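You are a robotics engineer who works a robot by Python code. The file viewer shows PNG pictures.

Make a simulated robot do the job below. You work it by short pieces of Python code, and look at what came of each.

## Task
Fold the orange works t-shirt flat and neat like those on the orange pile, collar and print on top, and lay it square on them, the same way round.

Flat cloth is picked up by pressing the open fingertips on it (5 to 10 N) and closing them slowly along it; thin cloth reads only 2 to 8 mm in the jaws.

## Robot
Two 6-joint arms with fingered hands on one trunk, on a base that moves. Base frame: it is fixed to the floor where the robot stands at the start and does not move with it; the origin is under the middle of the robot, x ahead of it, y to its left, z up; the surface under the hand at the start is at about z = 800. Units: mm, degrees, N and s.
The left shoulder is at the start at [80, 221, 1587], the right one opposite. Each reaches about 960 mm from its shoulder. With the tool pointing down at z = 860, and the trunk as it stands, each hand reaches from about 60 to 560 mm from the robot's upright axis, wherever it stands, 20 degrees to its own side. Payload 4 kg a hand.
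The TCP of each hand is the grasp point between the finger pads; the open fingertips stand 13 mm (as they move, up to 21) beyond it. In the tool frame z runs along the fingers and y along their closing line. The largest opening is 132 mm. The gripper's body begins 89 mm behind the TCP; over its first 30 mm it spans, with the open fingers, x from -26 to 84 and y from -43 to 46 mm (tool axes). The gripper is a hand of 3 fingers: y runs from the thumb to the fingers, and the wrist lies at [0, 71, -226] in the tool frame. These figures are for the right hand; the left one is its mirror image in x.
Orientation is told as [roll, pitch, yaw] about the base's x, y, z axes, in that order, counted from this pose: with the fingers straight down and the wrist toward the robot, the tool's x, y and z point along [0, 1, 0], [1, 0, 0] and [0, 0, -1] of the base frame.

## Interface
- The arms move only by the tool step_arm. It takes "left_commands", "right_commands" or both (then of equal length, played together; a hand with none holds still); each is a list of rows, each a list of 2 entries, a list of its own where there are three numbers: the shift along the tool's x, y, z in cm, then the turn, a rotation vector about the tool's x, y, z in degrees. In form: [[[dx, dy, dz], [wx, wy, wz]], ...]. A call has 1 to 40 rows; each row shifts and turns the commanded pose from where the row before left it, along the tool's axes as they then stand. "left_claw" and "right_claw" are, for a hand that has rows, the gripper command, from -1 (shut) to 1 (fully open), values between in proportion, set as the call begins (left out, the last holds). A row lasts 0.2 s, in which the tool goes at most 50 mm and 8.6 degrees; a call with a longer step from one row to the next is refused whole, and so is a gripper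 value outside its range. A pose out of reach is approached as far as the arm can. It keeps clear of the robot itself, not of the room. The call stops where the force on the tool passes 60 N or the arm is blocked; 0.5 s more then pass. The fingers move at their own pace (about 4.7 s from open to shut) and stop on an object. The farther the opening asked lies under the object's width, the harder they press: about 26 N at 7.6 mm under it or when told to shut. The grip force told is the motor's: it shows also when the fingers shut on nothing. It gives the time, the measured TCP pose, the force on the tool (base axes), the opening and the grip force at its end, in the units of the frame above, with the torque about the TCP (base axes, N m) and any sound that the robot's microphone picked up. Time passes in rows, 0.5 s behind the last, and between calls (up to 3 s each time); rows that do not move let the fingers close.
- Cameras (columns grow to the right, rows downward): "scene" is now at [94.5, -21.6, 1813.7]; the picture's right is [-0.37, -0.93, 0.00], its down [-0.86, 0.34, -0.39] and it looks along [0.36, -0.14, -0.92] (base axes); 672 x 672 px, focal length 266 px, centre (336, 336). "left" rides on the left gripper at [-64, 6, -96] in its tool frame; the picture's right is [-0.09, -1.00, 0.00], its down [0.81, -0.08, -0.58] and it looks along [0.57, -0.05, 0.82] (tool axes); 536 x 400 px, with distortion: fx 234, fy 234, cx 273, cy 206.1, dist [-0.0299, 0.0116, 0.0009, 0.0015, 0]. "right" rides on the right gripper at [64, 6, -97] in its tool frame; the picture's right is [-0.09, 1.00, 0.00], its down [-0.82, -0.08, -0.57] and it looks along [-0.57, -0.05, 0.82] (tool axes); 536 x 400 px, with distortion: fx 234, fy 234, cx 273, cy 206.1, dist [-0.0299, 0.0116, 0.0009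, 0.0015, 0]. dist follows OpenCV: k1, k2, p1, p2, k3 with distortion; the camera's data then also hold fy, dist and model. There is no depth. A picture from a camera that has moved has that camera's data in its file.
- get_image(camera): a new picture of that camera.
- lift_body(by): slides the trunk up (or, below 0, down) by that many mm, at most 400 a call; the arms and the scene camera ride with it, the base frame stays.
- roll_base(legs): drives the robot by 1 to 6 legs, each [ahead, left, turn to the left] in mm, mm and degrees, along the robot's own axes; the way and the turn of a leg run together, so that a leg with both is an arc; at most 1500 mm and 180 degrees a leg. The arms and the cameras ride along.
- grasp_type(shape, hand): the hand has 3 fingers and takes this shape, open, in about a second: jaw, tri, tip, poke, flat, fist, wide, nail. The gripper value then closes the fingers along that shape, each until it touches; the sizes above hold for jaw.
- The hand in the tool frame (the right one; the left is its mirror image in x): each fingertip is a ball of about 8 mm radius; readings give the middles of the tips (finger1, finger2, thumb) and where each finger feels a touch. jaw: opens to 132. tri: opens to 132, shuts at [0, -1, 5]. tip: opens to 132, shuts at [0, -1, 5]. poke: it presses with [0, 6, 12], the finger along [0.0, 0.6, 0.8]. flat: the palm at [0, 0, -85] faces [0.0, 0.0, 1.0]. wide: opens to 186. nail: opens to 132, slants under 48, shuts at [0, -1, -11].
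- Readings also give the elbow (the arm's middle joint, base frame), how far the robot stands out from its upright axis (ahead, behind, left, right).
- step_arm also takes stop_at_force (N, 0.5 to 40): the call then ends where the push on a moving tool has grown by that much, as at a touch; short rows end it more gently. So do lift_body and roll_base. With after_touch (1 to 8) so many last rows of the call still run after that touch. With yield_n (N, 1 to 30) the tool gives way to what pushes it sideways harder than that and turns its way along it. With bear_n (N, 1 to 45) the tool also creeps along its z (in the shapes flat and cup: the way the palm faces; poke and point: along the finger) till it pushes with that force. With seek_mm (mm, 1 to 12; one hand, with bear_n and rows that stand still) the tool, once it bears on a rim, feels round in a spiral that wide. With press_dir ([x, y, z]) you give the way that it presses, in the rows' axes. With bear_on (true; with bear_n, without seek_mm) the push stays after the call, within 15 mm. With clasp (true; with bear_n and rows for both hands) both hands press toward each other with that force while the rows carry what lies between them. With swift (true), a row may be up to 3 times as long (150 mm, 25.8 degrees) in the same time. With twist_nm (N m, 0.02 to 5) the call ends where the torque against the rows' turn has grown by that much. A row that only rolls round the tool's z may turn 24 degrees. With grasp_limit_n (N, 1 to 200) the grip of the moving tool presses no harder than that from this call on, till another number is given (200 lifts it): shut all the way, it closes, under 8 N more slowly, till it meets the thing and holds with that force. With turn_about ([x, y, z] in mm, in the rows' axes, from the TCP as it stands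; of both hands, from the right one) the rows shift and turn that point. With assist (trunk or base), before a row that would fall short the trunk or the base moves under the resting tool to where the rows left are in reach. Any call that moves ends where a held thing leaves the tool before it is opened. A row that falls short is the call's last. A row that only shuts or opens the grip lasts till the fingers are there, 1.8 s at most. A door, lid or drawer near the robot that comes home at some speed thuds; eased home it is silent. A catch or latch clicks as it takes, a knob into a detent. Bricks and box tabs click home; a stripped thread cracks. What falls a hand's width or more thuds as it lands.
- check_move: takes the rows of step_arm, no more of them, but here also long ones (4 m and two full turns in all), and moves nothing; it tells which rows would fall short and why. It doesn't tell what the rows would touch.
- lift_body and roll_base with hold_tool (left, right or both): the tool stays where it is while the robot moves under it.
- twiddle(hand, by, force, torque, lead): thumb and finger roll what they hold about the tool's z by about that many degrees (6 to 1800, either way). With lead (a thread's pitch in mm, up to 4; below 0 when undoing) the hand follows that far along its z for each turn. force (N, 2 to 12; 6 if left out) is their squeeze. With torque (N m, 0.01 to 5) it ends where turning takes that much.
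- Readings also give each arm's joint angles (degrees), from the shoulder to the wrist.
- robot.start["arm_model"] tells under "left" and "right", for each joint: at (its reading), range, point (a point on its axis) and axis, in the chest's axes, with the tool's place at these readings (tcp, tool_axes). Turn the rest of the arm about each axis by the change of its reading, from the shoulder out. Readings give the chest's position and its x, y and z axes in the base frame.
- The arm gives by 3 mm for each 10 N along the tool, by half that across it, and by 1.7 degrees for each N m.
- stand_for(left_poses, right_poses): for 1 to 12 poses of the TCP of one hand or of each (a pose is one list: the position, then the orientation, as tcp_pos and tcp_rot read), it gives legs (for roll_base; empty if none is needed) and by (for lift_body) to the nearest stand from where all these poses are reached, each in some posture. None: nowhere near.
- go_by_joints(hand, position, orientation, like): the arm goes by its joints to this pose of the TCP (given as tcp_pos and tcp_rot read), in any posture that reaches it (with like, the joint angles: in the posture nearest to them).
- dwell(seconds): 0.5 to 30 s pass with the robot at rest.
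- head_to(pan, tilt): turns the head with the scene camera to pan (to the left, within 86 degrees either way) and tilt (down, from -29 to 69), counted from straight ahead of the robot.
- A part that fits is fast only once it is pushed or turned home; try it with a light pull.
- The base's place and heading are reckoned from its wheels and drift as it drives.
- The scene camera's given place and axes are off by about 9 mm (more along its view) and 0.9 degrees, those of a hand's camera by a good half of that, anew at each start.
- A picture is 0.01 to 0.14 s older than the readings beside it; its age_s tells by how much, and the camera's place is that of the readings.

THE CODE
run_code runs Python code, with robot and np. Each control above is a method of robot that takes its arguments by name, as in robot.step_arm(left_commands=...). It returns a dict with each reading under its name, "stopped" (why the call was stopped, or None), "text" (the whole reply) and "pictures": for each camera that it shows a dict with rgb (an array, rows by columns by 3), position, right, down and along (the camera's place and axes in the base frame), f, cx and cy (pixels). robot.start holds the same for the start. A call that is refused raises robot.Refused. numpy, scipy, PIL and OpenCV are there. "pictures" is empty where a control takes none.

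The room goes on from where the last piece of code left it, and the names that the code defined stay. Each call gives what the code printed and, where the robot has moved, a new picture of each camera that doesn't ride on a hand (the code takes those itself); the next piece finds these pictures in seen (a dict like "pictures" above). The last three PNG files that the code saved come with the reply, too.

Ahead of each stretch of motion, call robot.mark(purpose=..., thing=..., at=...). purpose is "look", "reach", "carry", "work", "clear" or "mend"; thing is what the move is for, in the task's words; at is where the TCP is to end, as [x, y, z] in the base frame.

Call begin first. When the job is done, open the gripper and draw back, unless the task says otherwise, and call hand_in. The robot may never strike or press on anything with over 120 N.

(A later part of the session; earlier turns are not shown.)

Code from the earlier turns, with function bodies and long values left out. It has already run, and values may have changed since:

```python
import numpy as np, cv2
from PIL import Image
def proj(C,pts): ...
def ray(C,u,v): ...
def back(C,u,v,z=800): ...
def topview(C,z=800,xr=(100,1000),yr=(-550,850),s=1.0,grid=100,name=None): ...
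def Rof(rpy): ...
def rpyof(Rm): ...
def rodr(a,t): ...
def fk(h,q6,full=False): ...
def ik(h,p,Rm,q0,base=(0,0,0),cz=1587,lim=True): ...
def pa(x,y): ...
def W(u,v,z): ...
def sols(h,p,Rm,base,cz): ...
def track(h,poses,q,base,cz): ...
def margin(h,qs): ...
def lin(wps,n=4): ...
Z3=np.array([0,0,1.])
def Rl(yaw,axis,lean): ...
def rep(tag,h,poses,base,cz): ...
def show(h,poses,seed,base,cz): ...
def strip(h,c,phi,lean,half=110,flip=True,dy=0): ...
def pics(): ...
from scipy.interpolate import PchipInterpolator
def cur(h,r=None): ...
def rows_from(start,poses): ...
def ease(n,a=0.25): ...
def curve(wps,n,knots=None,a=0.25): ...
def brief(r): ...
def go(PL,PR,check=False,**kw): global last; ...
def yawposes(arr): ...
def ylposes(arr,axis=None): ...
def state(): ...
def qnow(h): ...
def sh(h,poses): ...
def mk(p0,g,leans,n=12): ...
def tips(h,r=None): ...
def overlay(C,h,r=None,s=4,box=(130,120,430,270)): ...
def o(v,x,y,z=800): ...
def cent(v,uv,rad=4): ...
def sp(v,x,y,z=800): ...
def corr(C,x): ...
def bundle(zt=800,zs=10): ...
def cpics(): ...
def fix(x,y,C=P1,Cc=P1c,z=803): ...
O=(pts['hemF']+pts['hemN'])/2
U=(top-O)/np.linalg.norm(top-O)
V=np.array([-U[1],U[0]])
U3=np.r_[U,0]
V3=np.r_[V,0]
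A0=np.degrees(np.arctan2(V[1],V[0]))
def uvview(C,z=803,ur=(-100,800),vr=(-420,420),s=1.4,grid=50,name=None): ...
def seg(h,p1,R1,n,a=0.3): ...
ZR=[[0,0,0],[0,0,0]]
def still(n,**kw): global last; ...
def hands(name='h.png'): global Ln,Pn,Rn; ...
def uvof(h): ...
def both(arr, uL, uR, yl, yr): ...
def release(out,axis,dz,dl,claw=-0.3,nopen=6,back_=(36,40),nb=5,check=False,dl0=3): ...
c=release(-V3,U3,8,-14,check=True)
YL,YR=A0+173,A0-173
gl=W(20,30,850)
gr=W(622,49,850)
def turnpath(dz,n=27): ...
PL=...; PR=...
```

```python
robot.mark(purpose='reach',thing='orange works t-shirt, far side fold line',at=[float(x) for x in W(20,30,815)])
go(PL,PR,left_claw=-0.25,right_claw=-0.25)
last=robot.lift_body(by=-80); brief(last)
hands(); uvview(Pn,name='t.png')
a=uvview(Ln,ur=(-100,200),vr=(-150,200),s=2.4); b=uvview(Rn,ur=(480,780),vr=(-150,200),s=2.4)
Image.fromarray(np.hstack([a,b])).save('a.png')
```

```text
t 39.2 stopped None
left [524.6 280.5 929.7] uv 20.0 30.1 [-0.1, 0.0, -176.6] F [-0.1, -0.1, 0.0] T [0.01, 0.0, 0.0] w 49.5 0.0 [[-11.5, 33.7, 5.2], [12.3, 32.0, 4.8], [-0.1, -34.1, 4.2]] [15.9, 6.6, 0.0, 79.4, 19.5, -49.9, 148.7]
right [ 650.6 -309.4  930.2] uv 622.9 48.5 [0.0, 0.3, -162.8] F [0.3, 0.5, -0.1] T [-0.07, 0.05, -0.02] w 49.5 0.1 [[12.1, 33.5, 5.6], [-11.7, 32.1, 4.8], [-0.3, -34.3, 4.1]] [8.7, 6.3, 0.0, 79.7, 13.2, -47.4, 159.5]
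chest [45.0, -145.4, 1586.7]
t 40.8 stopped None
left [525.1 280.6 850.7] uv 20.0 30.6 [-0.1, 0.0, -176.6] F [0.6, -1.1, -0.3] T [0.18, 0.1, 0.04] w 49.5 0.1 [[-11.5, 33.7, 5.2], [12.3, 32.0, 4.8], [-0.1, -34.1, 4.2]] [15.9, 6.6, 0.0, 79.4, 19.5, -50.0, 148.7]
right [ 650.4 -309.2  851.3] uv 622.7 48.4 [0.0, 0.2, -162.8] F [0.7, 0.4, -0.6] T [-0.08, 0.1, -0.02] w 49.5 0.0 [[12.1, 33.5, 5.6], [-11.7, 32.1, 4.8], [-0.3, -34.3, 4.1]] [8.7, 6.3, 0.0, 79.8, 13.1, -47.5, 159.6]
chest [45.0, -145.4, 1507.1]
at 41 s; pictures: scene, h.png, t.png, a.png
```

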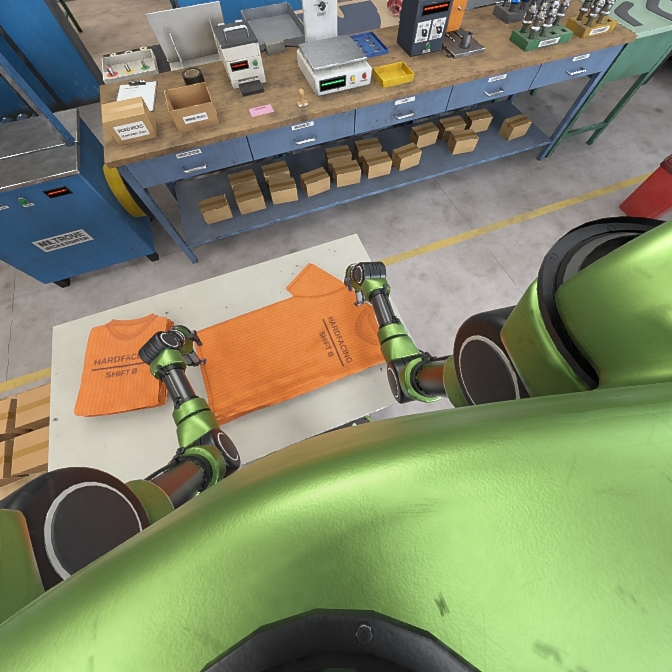

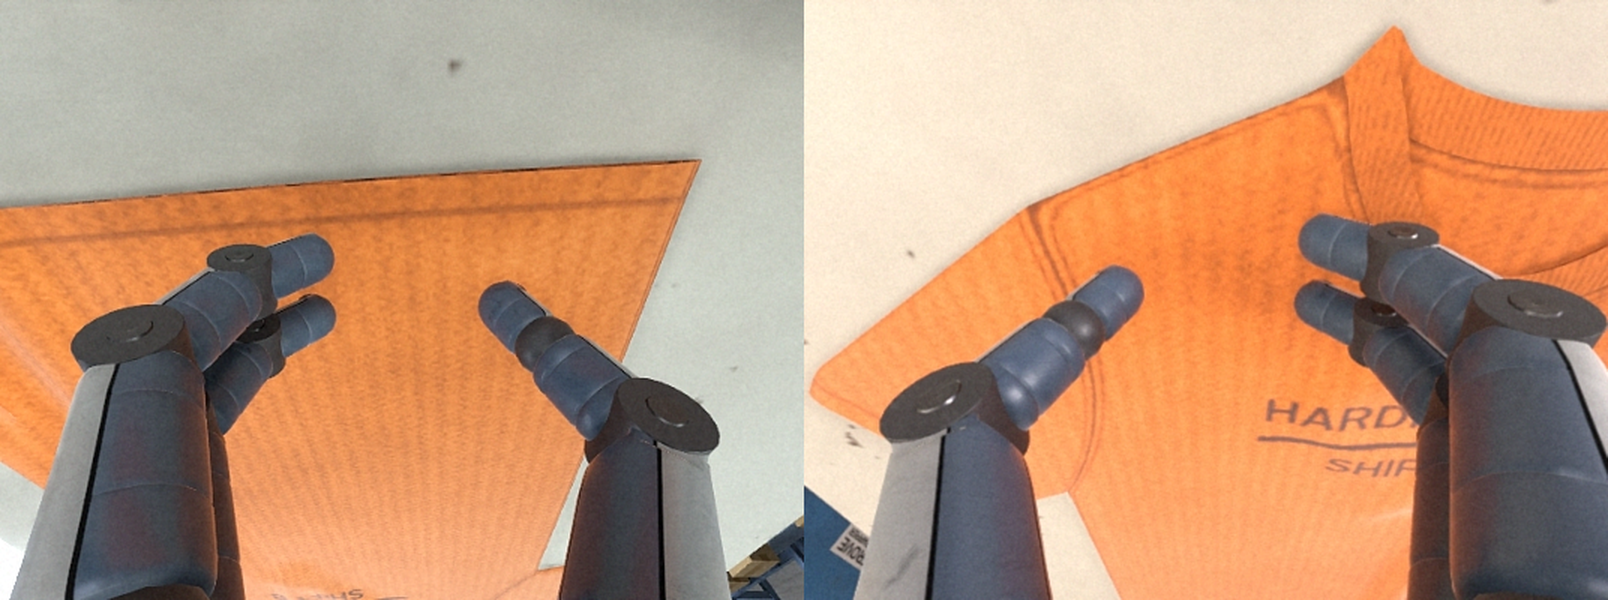

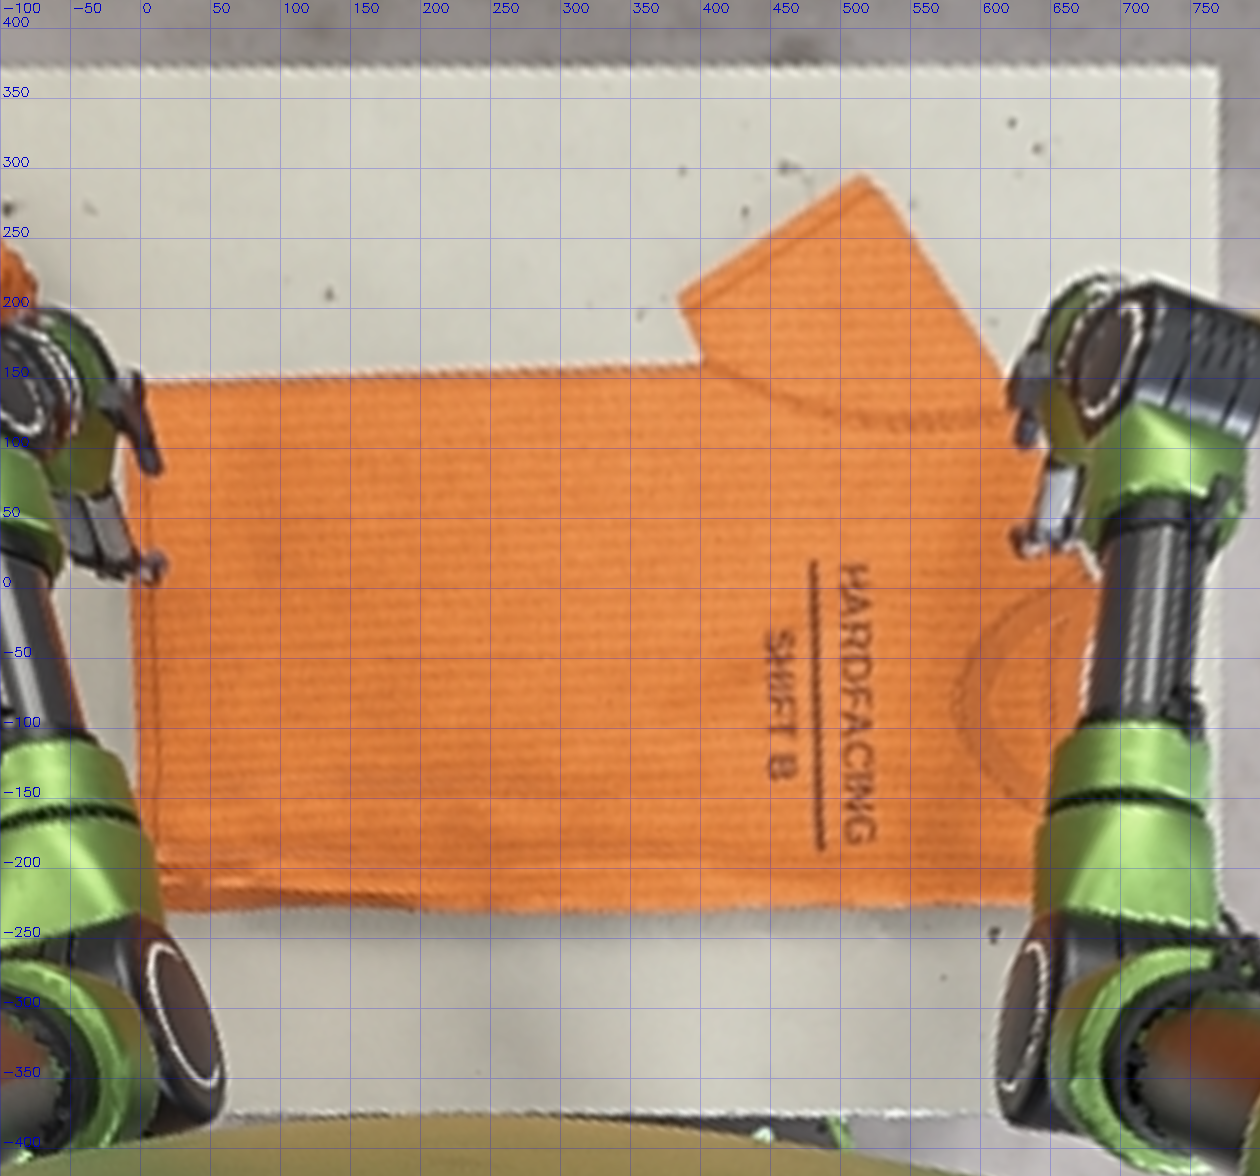

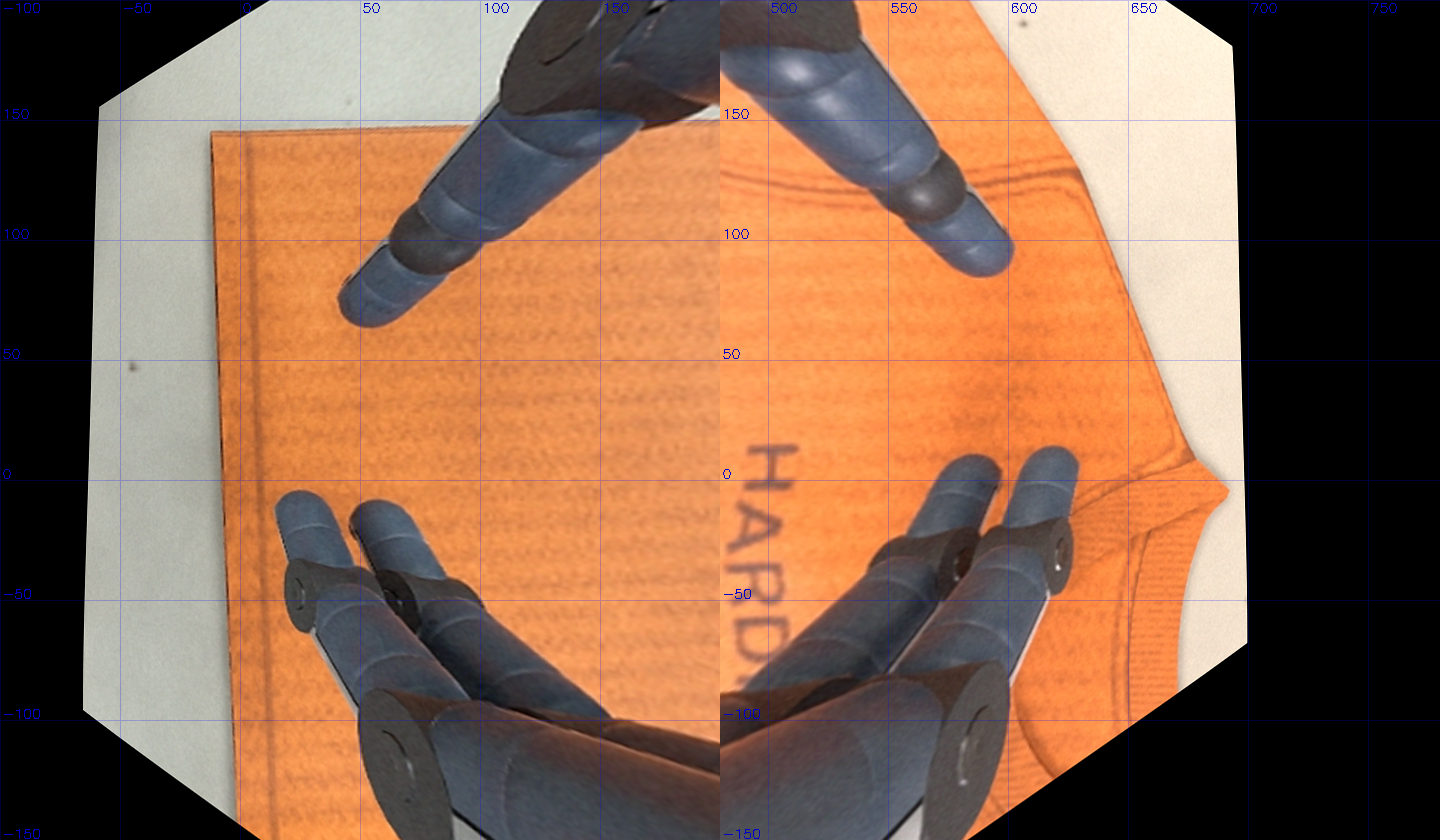

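```python
robot.mark(purpose='reach',thing='orange works t-shirt, far side fold line',at=[float(x) for x in W(18,31,815)])
go(seg('left',W(18,31,820),Rof([0,0,YL]),4),seg('right',W(628,50,820),Rof([0,0,YR]),4))
still(6,bear_n=7)
print(last['left_force'],last['right_force'])
```

```text
t 42.0 stopped None
left [524.5 282.7 819.7] uv 17.8 30.4 [-0.1, -0.1, -176.6] F [0.8, -0.6, 0.0] T [0.1, 0.13, 0.02] w 49.5 0.1 [[-11.5, 33.7, 5.2], [12.3, 32.0, 4.8], [-0.1, -34.1, 4.2]] [16.2, 7.9, 0.0, 72.5, 21.5, -44.9, 145.7]
right [ 652.9 -314.5  819.9] uv 628.3 49.9 [-0.3, -0.3, -162.8] F [0.4, 0.5, 0.5] T [-0.1, 0.09, -0.03] w 49.5 0.1 [[12.1, 33.5, 5.6], [-11.7, 32.1, 4.8], [-0.3, -34.3, 4.1]] [9.5, 8.2, 0.0, 72.2, 15.2, -42.7, 156.7]
chest [45.1, -145.4, 1507.1]
t 43.5 stopped None
left [524.9 282.7 815.4] uv 17.9 30.7 [-0.2, -0.3, -176.6] F [-0.2, -0.9, 7.5] T [0.12, 0.24, 0.04] w 49.6 0.1 [[-11.5, 33.7, 5.2], [12.3, 32.0, 4.8], [-0.1, -34.1, 4.2]] [16.0, 8.6, 0.0, 70.8, 21.4, -44.0, 145.6]
right [ 653.4 -314.2  815.4] uv 628.1 50.4 [-0.3, -0.3, -162.8] F [-1.3, 0.3, 9.2] T [-0.12, 0.2, -0.01] w 49.6 0.0 [[12.1, 33.5, 5.6], [-11.6, 33.0, 5.2], [-0.7, -32.9, 4.0]] [9.4, 8.9, 0.0, 70.4, 15.4, -41.7, 156.4]
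chest [42.6, -145.9, 1507.2]
[-0.2, -0.9, 7.5] [-1.3, 0.3, 9.2]
at 44 s; pictures: scene
```

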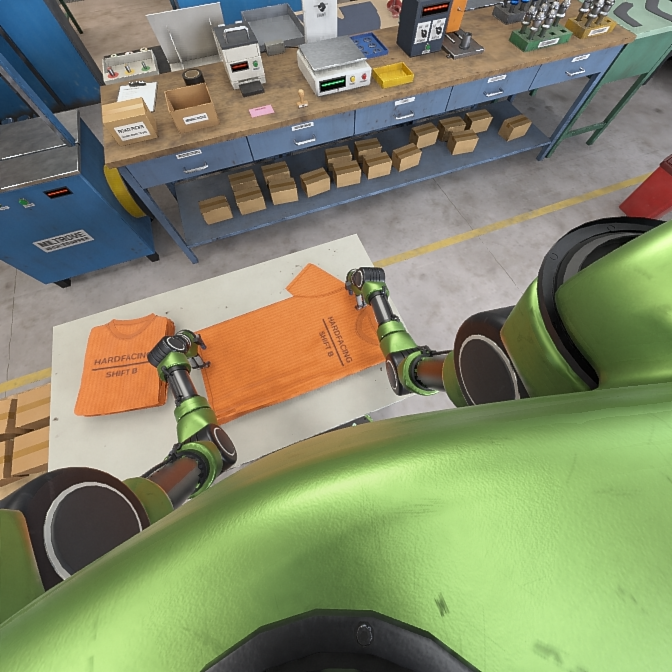

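```python
robot.mark(purpose='work',thing='orange works t-shirt, far side fold',at=[float(x) for x in W(18,24,815)])
def closerows(h,shift,n=11,tail=4,wx=-0.2):
    _,Rm=cur(h); d=Rm.T@np.array(shift,float)/10/n; d[2]=0
    return [[[float(x) for x in d],[wx if i==0 else 0,0,0]] for i in range(n)]+[ZR]*tail
last=robot.step_arm(left_commands=closerows('left',-7*V3),right_commands=closerows('right',-22*V3),left_claw=-1,right_claw=-1,bear_n=7); brief(last)
hands(); uvview(Pn,name='t.png')
```

```text
t 46.8 stopped None
left [519.1 281.5 815.2] uv 18.0 24.8 [-0.3, -0.2, -176.6] F [-0.6, -1.6, 5.4] T [0.17, 0.04, 0.03] w 0.0 25.4 [[-12.1, 6.9, 4.9], [12.8, 7.9, 4.1], [0.1, -6.5, 4.5]] [16.2, 7.5, 0.0, 72.2, 21.4, -44.3, 145.4]
right [ 632.8 -318.8  816.2] uv 629.0 29.3 [-0.2, 0.0, -162.7] F [1.8, 1.1, 6.1] T [-0.11, 0.2, 0.0] w 0.0 26.1 [[12.2, 4.8, 5.5], [-11.6, 4.0, 5.7], [0.3, -12.2, 4.4]] [10.0, 5.1, 0.0, 75.3, 15.6, -42.6, 155.9]
chest [43.4, -145.8, 1507.1]
at 47 s; pictures: scene, h.png, t.png
```

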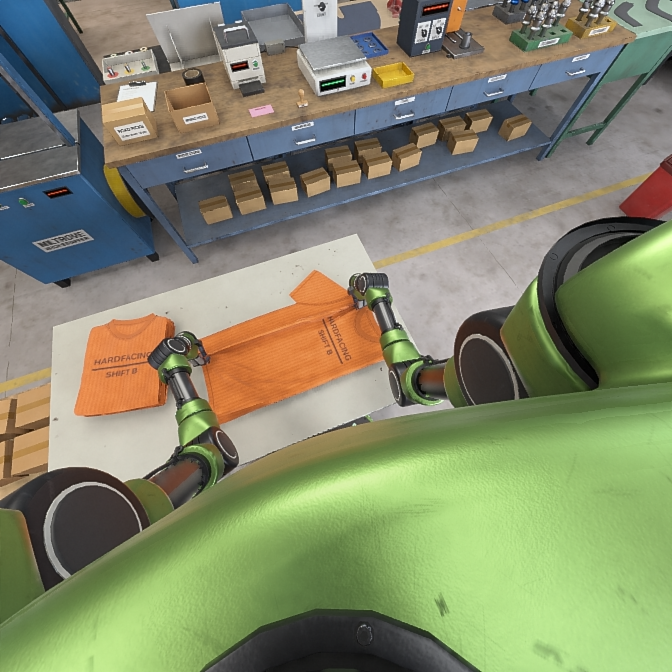

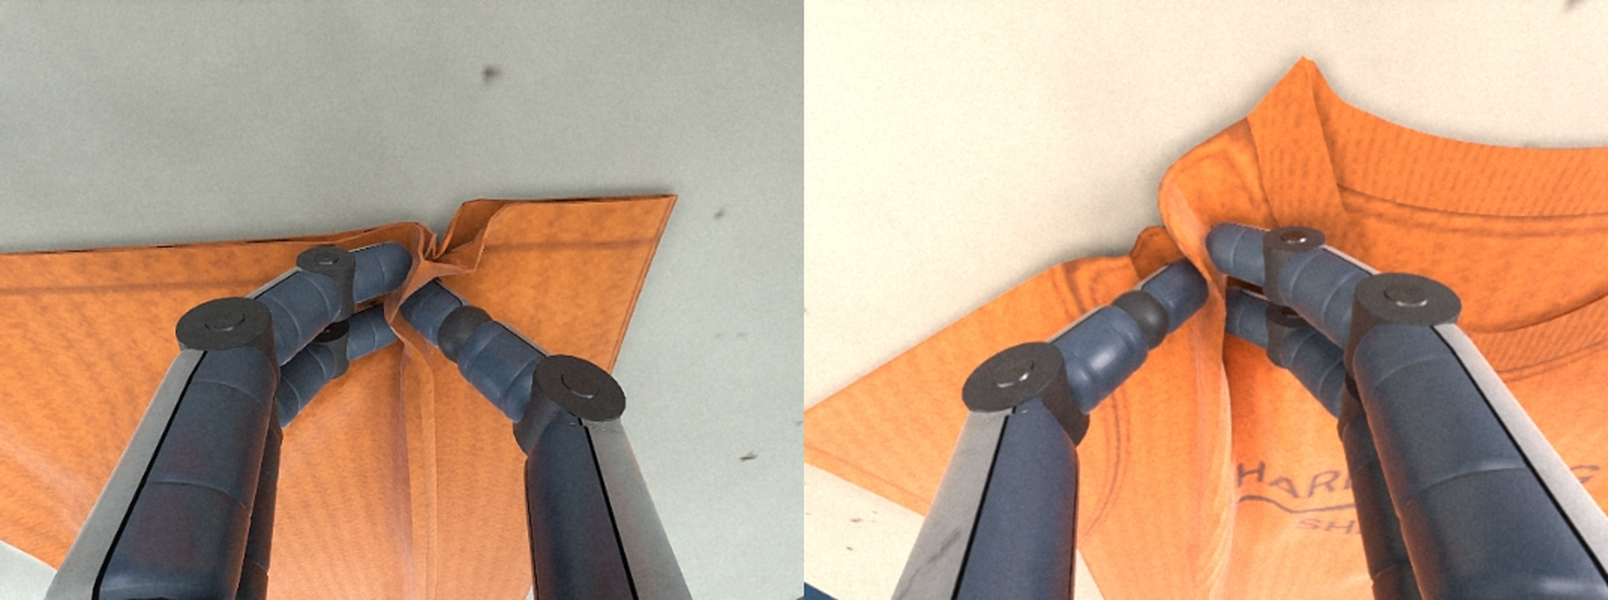

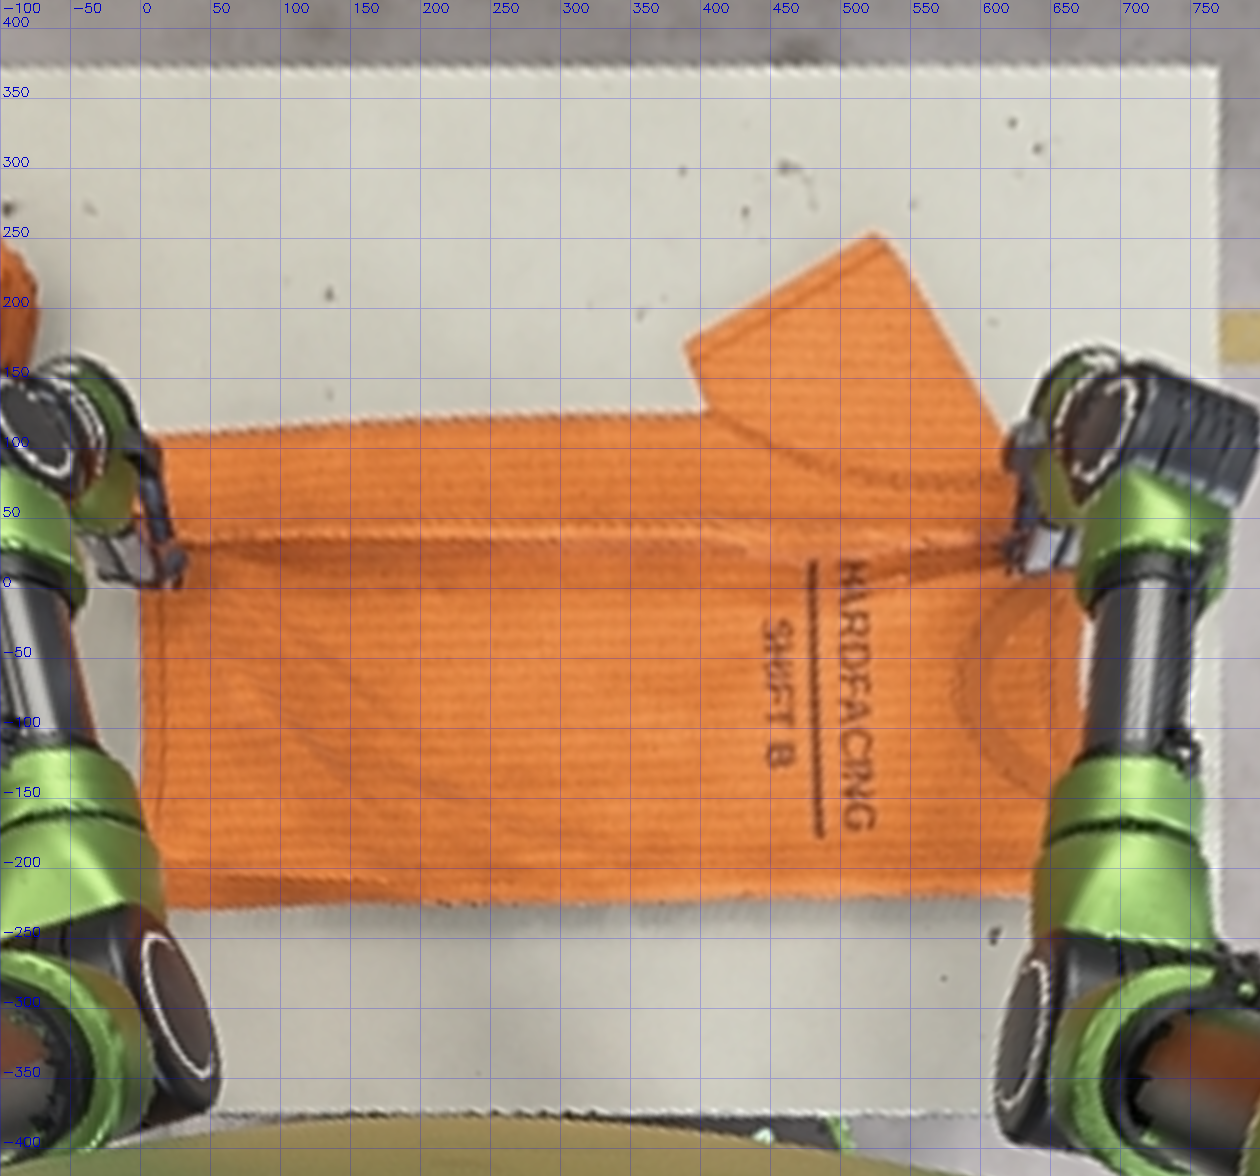

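```python
(uL,vL,_),(uR,vR,_)=uvof('left'),uvof('right')
def both2(arr,dvL,dvR):
    return [(W(uL-s/2,v+dvL,z),Rl(YL,U3,l)) for v,z,l,s in arr],[(W(uR+s/2,v+dvR,z),Rl(YR,U3,l)) for v,z,l,s in arr]
v0=(vL+vR)/2; dL,dR=vL-v0,vR-v0
arr=curve([(v0,816,0,0),(v0-18,840,-1,1),(v0-130,945,-6,2),(-222,1058,-11,3)],23,[0,0.09,0.53,1])
PL,PR=both2(arr,dL,dR)
c=go(PL,PR,check=True)
if 'short' not in c['text']:
    robot.mark(purpose='work',thing='orange works t-shirt, far side fold',at=[float(x) for x in PL[-1][0]])
    go(PL,PR); hands(); uvview(Pn,name='t.png')
    Image.fromarray(Pn['rgb']).crop((150,260,450,500)).resize((1200,960),Image.BICUBIC).save('a.png')
```

```text
every row is in reach
left fingertips at the last pose, as now bent (base frame): [[264.0, 251.0, 1052.0], [265.0, 227.0, 1054.0], [277.0, 240.0, 1052.0]]
right fingertips at the last pose, as now bent (base frame): [[386.0, -377.0, 1051.0], [379.0, -354.0, 1052.0], [398.0, -361.0, 1050.0]]
t 54.9 stopped None
left [ 272.4  239.4 1056.9] uv 15.3 -225.4 [1.7, -10.8, -176.9] F [0.1, -0.8, -1.1] T [-0.08, 0.01, -0.02] w 0.0 26.1 [[-12.1, 6.9, 4.9], [12.8, 7.9, 4.1], [-0.6, -5.3, 3.1]] [32.7, -17.8, 0.0, 140.6, 19.9, -100.0, 147.7]
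right [ 387.1 -364.  1055.8] uv 629.5 -220.5 [-1.3, -11.2, -162.4] F [0.6, 1.5, -0.9] T [-0.08, 0.15, 0.0] w 0.0 25.8 [[12.2, 4.8, 5.5], [-11.6, 4.0, 5.7], [0.2, -10.6, 4.4]] [19.3, -22.6, 0.0, 143.8, 13.2, -95.1, 158.9]
chest [42.6, -146.0, 1507.1]
at 55 s; pictures: scene, h.png, t.png, a.png
```

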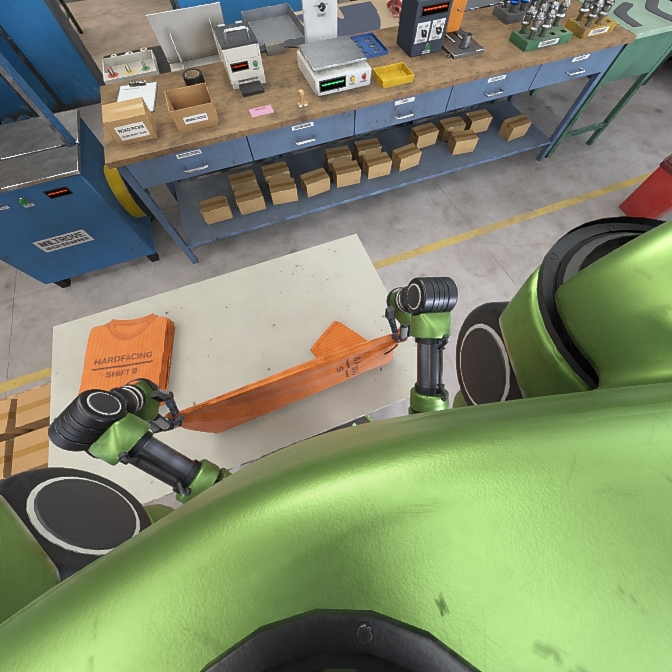

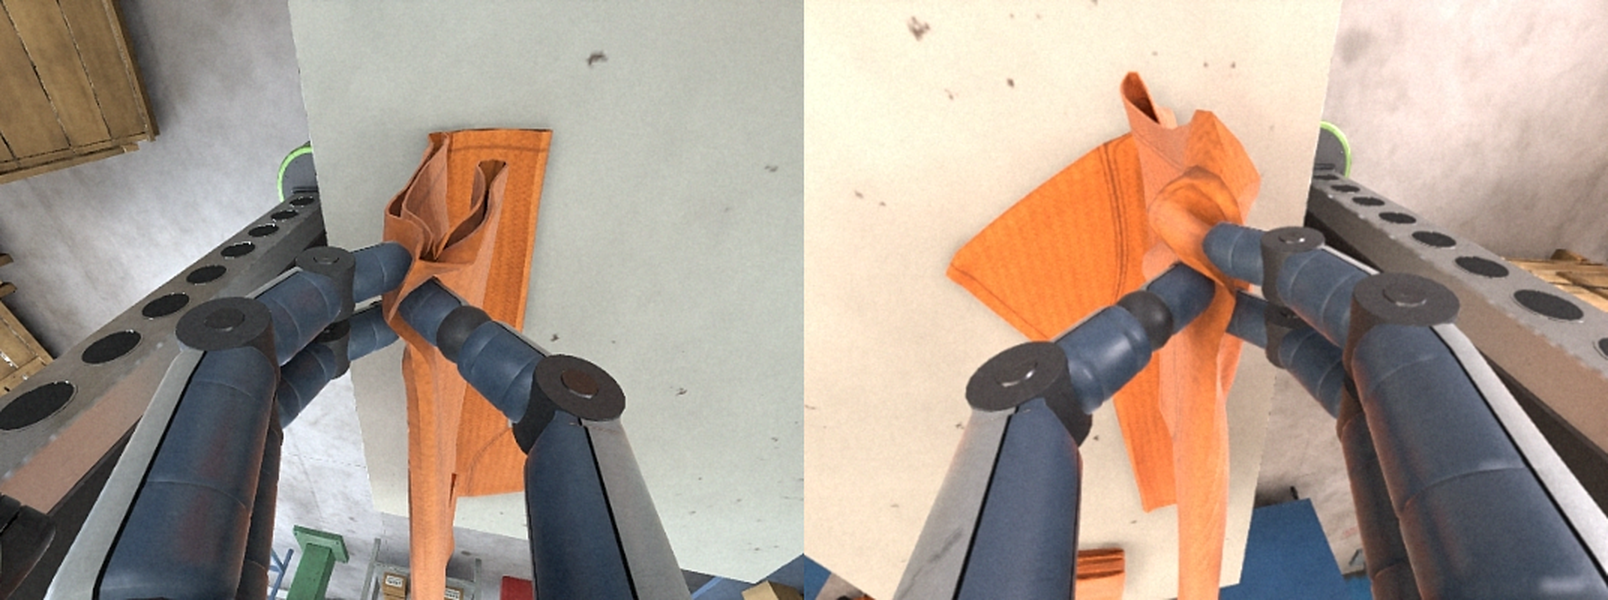

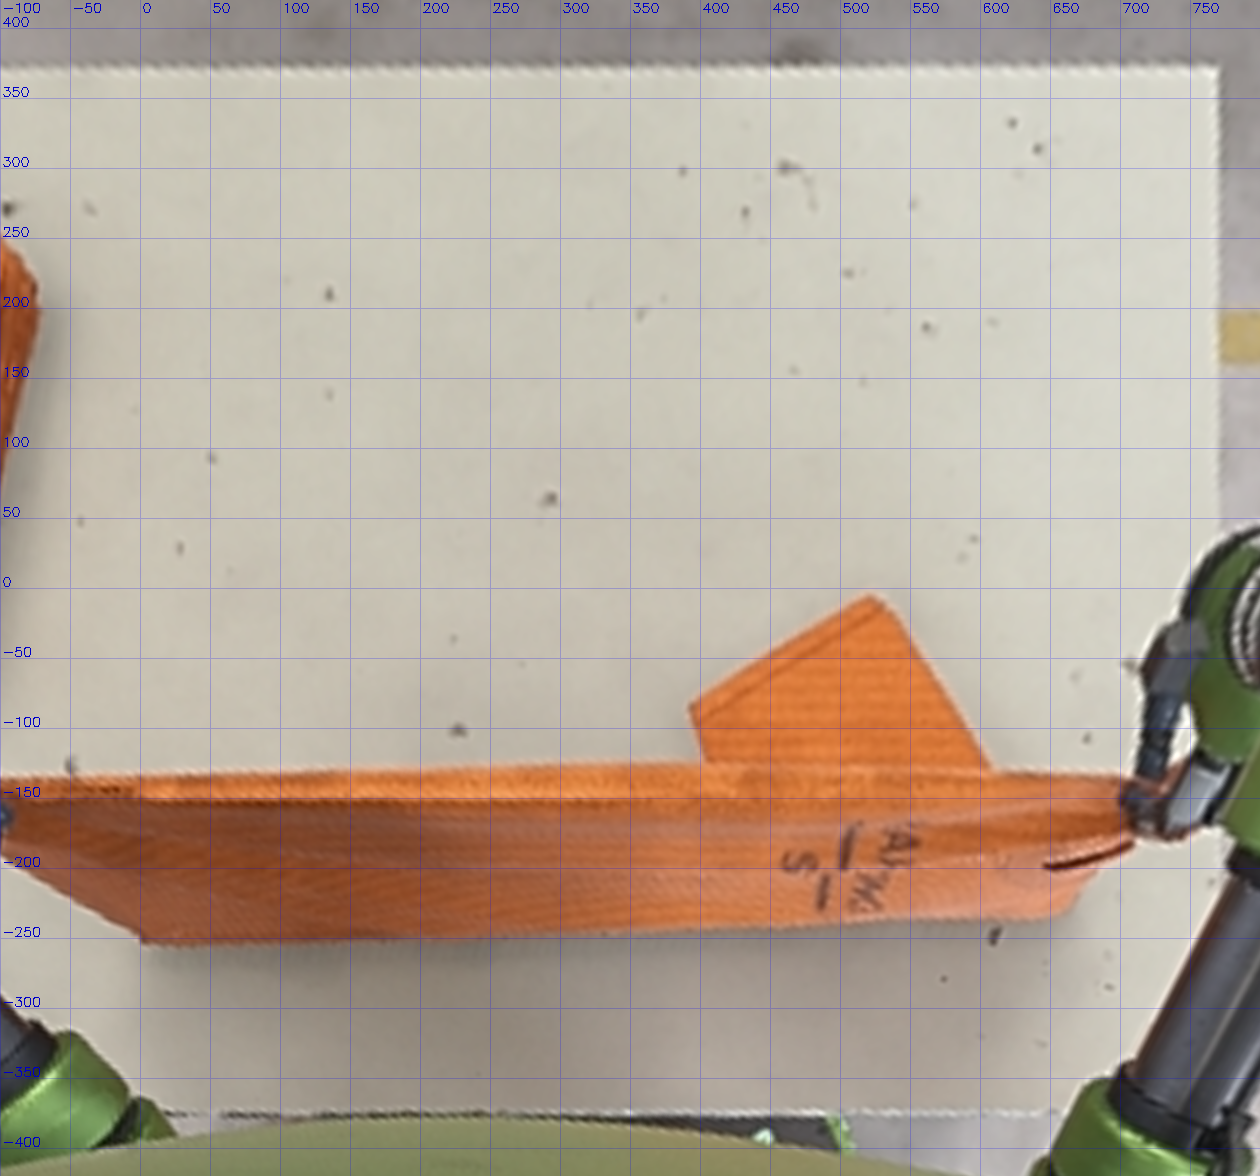

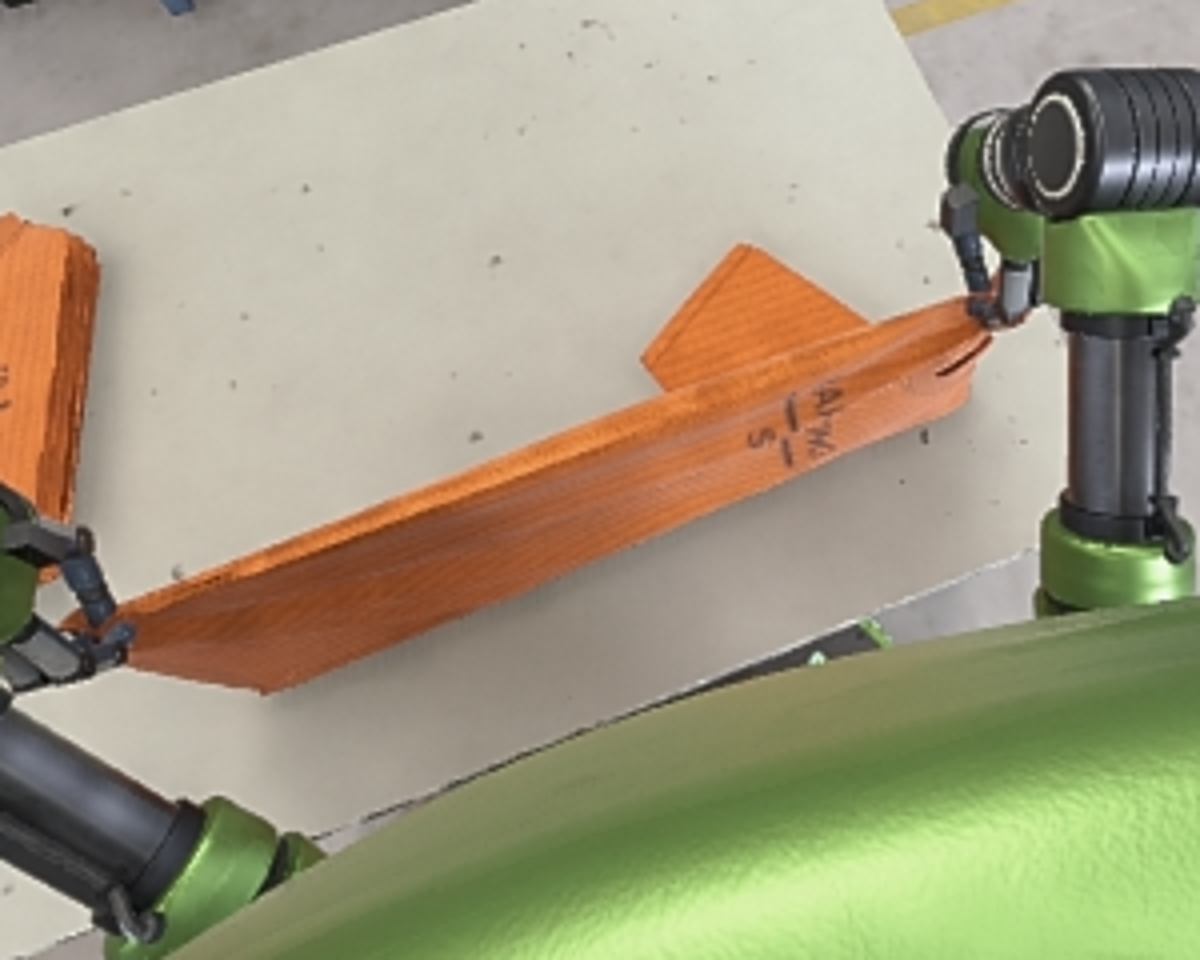

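```python
a=uvview(Ln,ur=(-60,720),vr=(-320,60),s=1.6); b=uvview(Rn,ur=(-60,720),vr=(-320,60),s=1.6)
Image.fromarray(np.vstack([a,b])).save('a.png')
Image.fromarray(Ln['rgb']).crop((200,60,420,400)).resize((880,1360),Image.BICUBIC).save('l.png')
Image.fromarray(Rn['rgb']).crop((80,30,340,400)).resize((1040,1480),Image.BICUBIC).save('r.png')
Lc3=Ln
for uv in ((104,92),(100,100),(0,120),(80,0)):
    print(uv,[back(Ln,*uv,z=z).round(0) for z in (0,200,400)])
```

```text
(104, 92) [array([-807.,  -74.,    0.]), array([-618.,   -8.,  200.]), array([-429.,   58.,  400.])]
(100, 100) [array([-845., -121.,    0.]), array([-650.,  -47.,  200.]), array([-454.,   28.,  400.])]
(0, 120) [array([-1625.,  -385.,     0.]), array([-1294.,  -265.,   200.]), array([-963., -144.,  400.])]
(80, 0) [array([-807.,  297.,    0.]), array([-618.,  299.,  200.]), array([-429.,  300.,  400.])]
at 55 s; pictures: a.png, l.png, r.png
```

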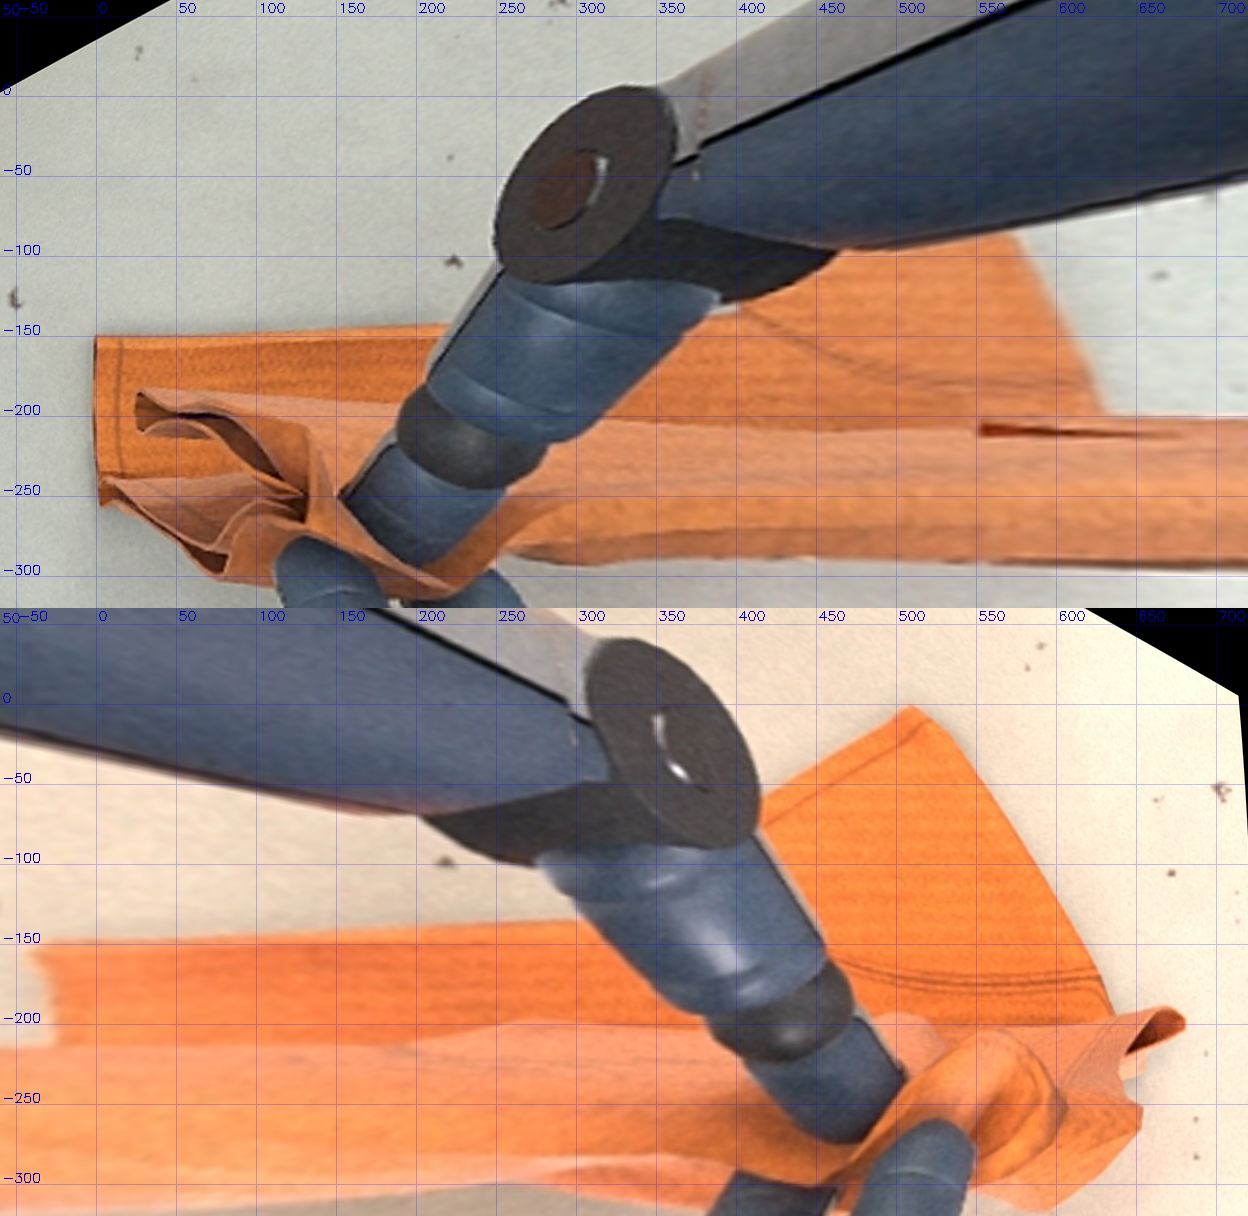

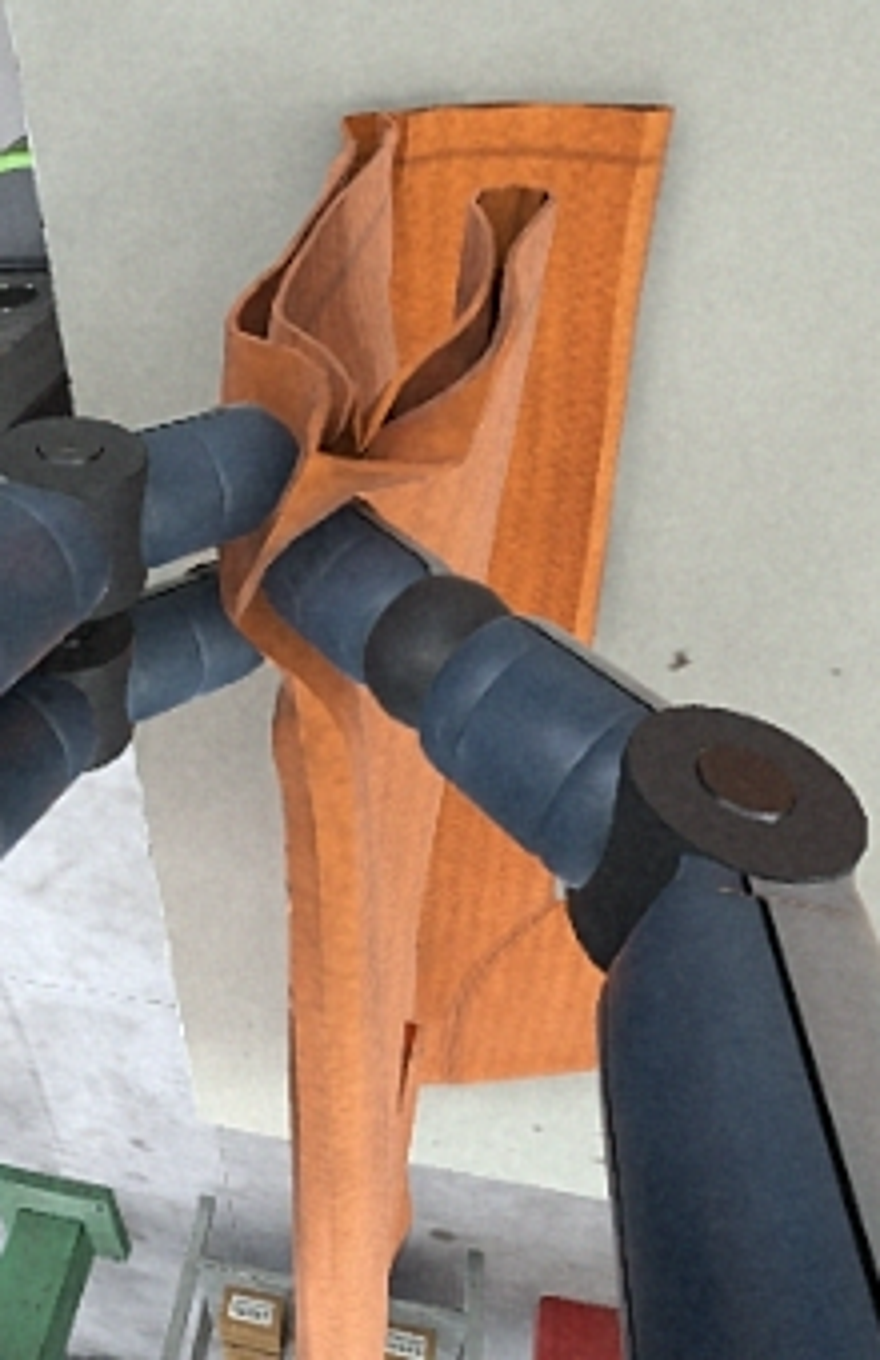

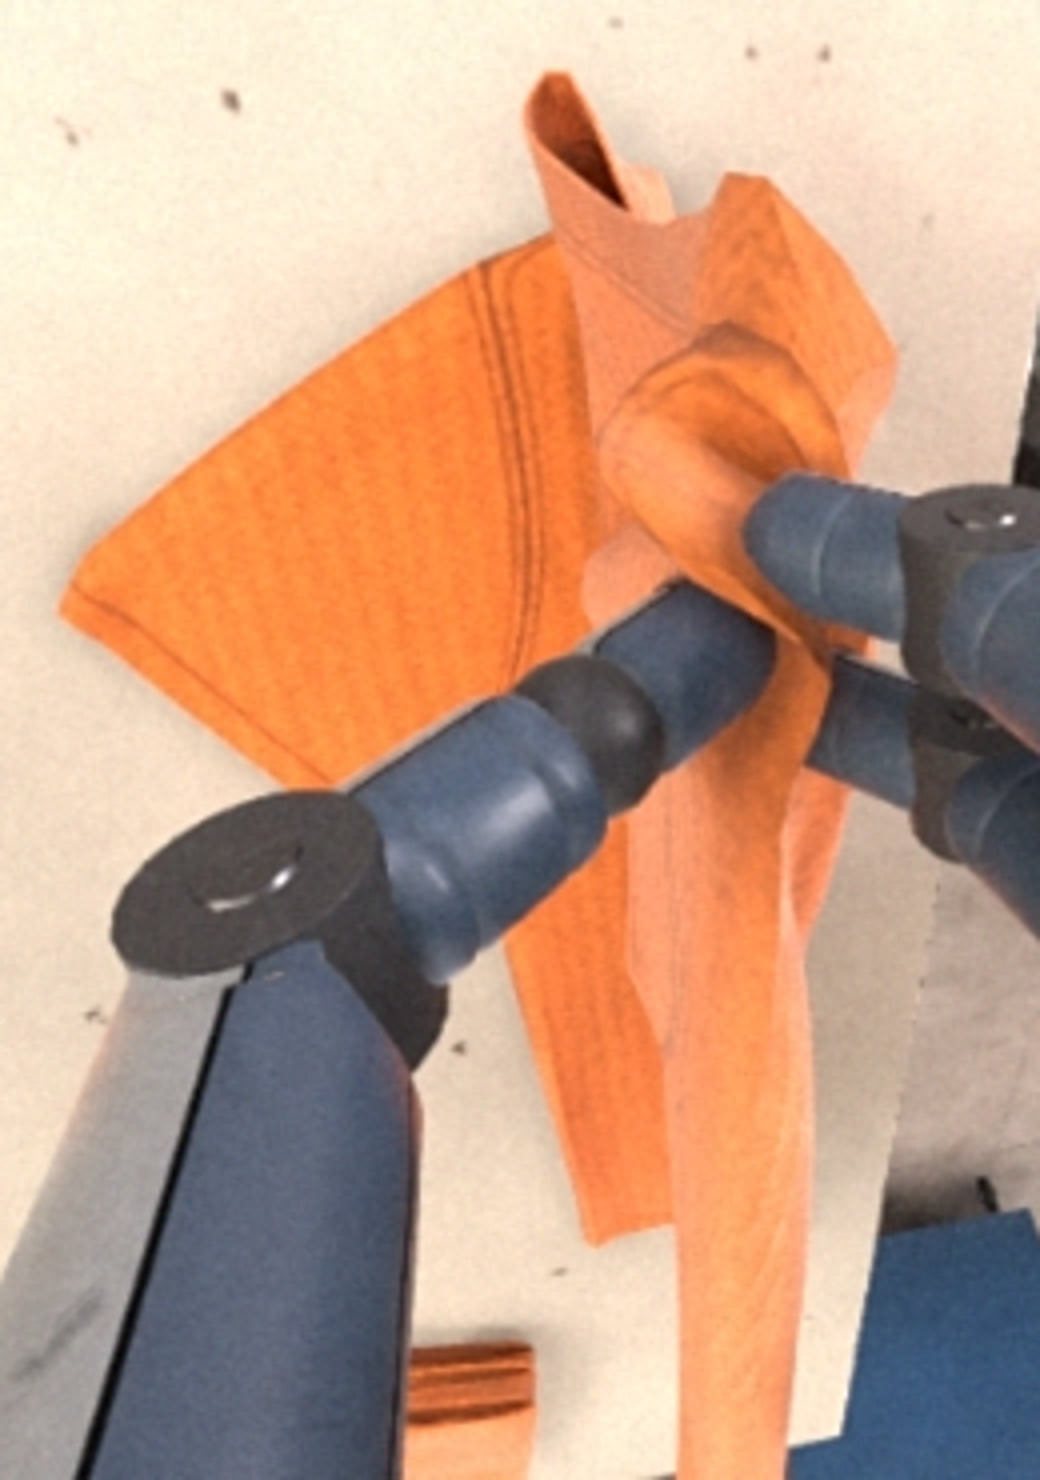

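```python
def uvz(p): return np.round([(p[:2]-O)@U,(p[:2]-O)@V,p[2]])
for z in (805,830,860,900,950):
    print(z,'R',uvz(back(Rn,226,177.5,z)),uvz(back(Rn,237,272,z)),'L',uvz(back(Ln,302,369,z)),uvz(back(Ln,304,316,z)),uvz(back(Ln,337,108,z)))
def enh(C,box,s):
    a=C['rgb'][box[1]:box[3],box[0]:box[2]].astype(float); lo,hi=np.percentile(a,[3,90],axis=(0,1))
    return cv2.resize(np.clip((a-lo)/(hi-lo),0,1)*255,None,fx=s,fy=s,interpolation=cv2.INTER_CUBIC).clip(0,255).astype(np.uint8)
Image.fromarray(np.hstack([enh(Rn,(200,80,280,200),8),enh(Ln,(260,280,340,400),8)])).save('a.png')
```

```text
805 R [ 504. -194.  805.] [ 269. -198.  805.] L [ 894. -194.  805.] [ 551. -204.  805.] [  26. -185.  805.]
830 R [ 517. -195.  830.] [ 299. -198.  830.] L [ 826. -195.  830.] [ 507. -204.  830.] [  20. -186.  830.]
860 R [ 533. -195.  860.] [ 336. -198.  860.] L [ 744. -196.  860.] [ 455. -204.  860.] [  14. -188.  860.]
900 R [ 555. -195.  900.] [ 384. -198.  900.] L [ 635. -197.  900.] [ 386. -205.  900.] [   5. -191.  900.]
950 R [ 581. -196.  950.] [ 445. -198.  950.] L [ 499. -199.  950.] [ 299. -205.  950.] [  -6. -194.  950.]
at 55 s; pictures: a.png
```

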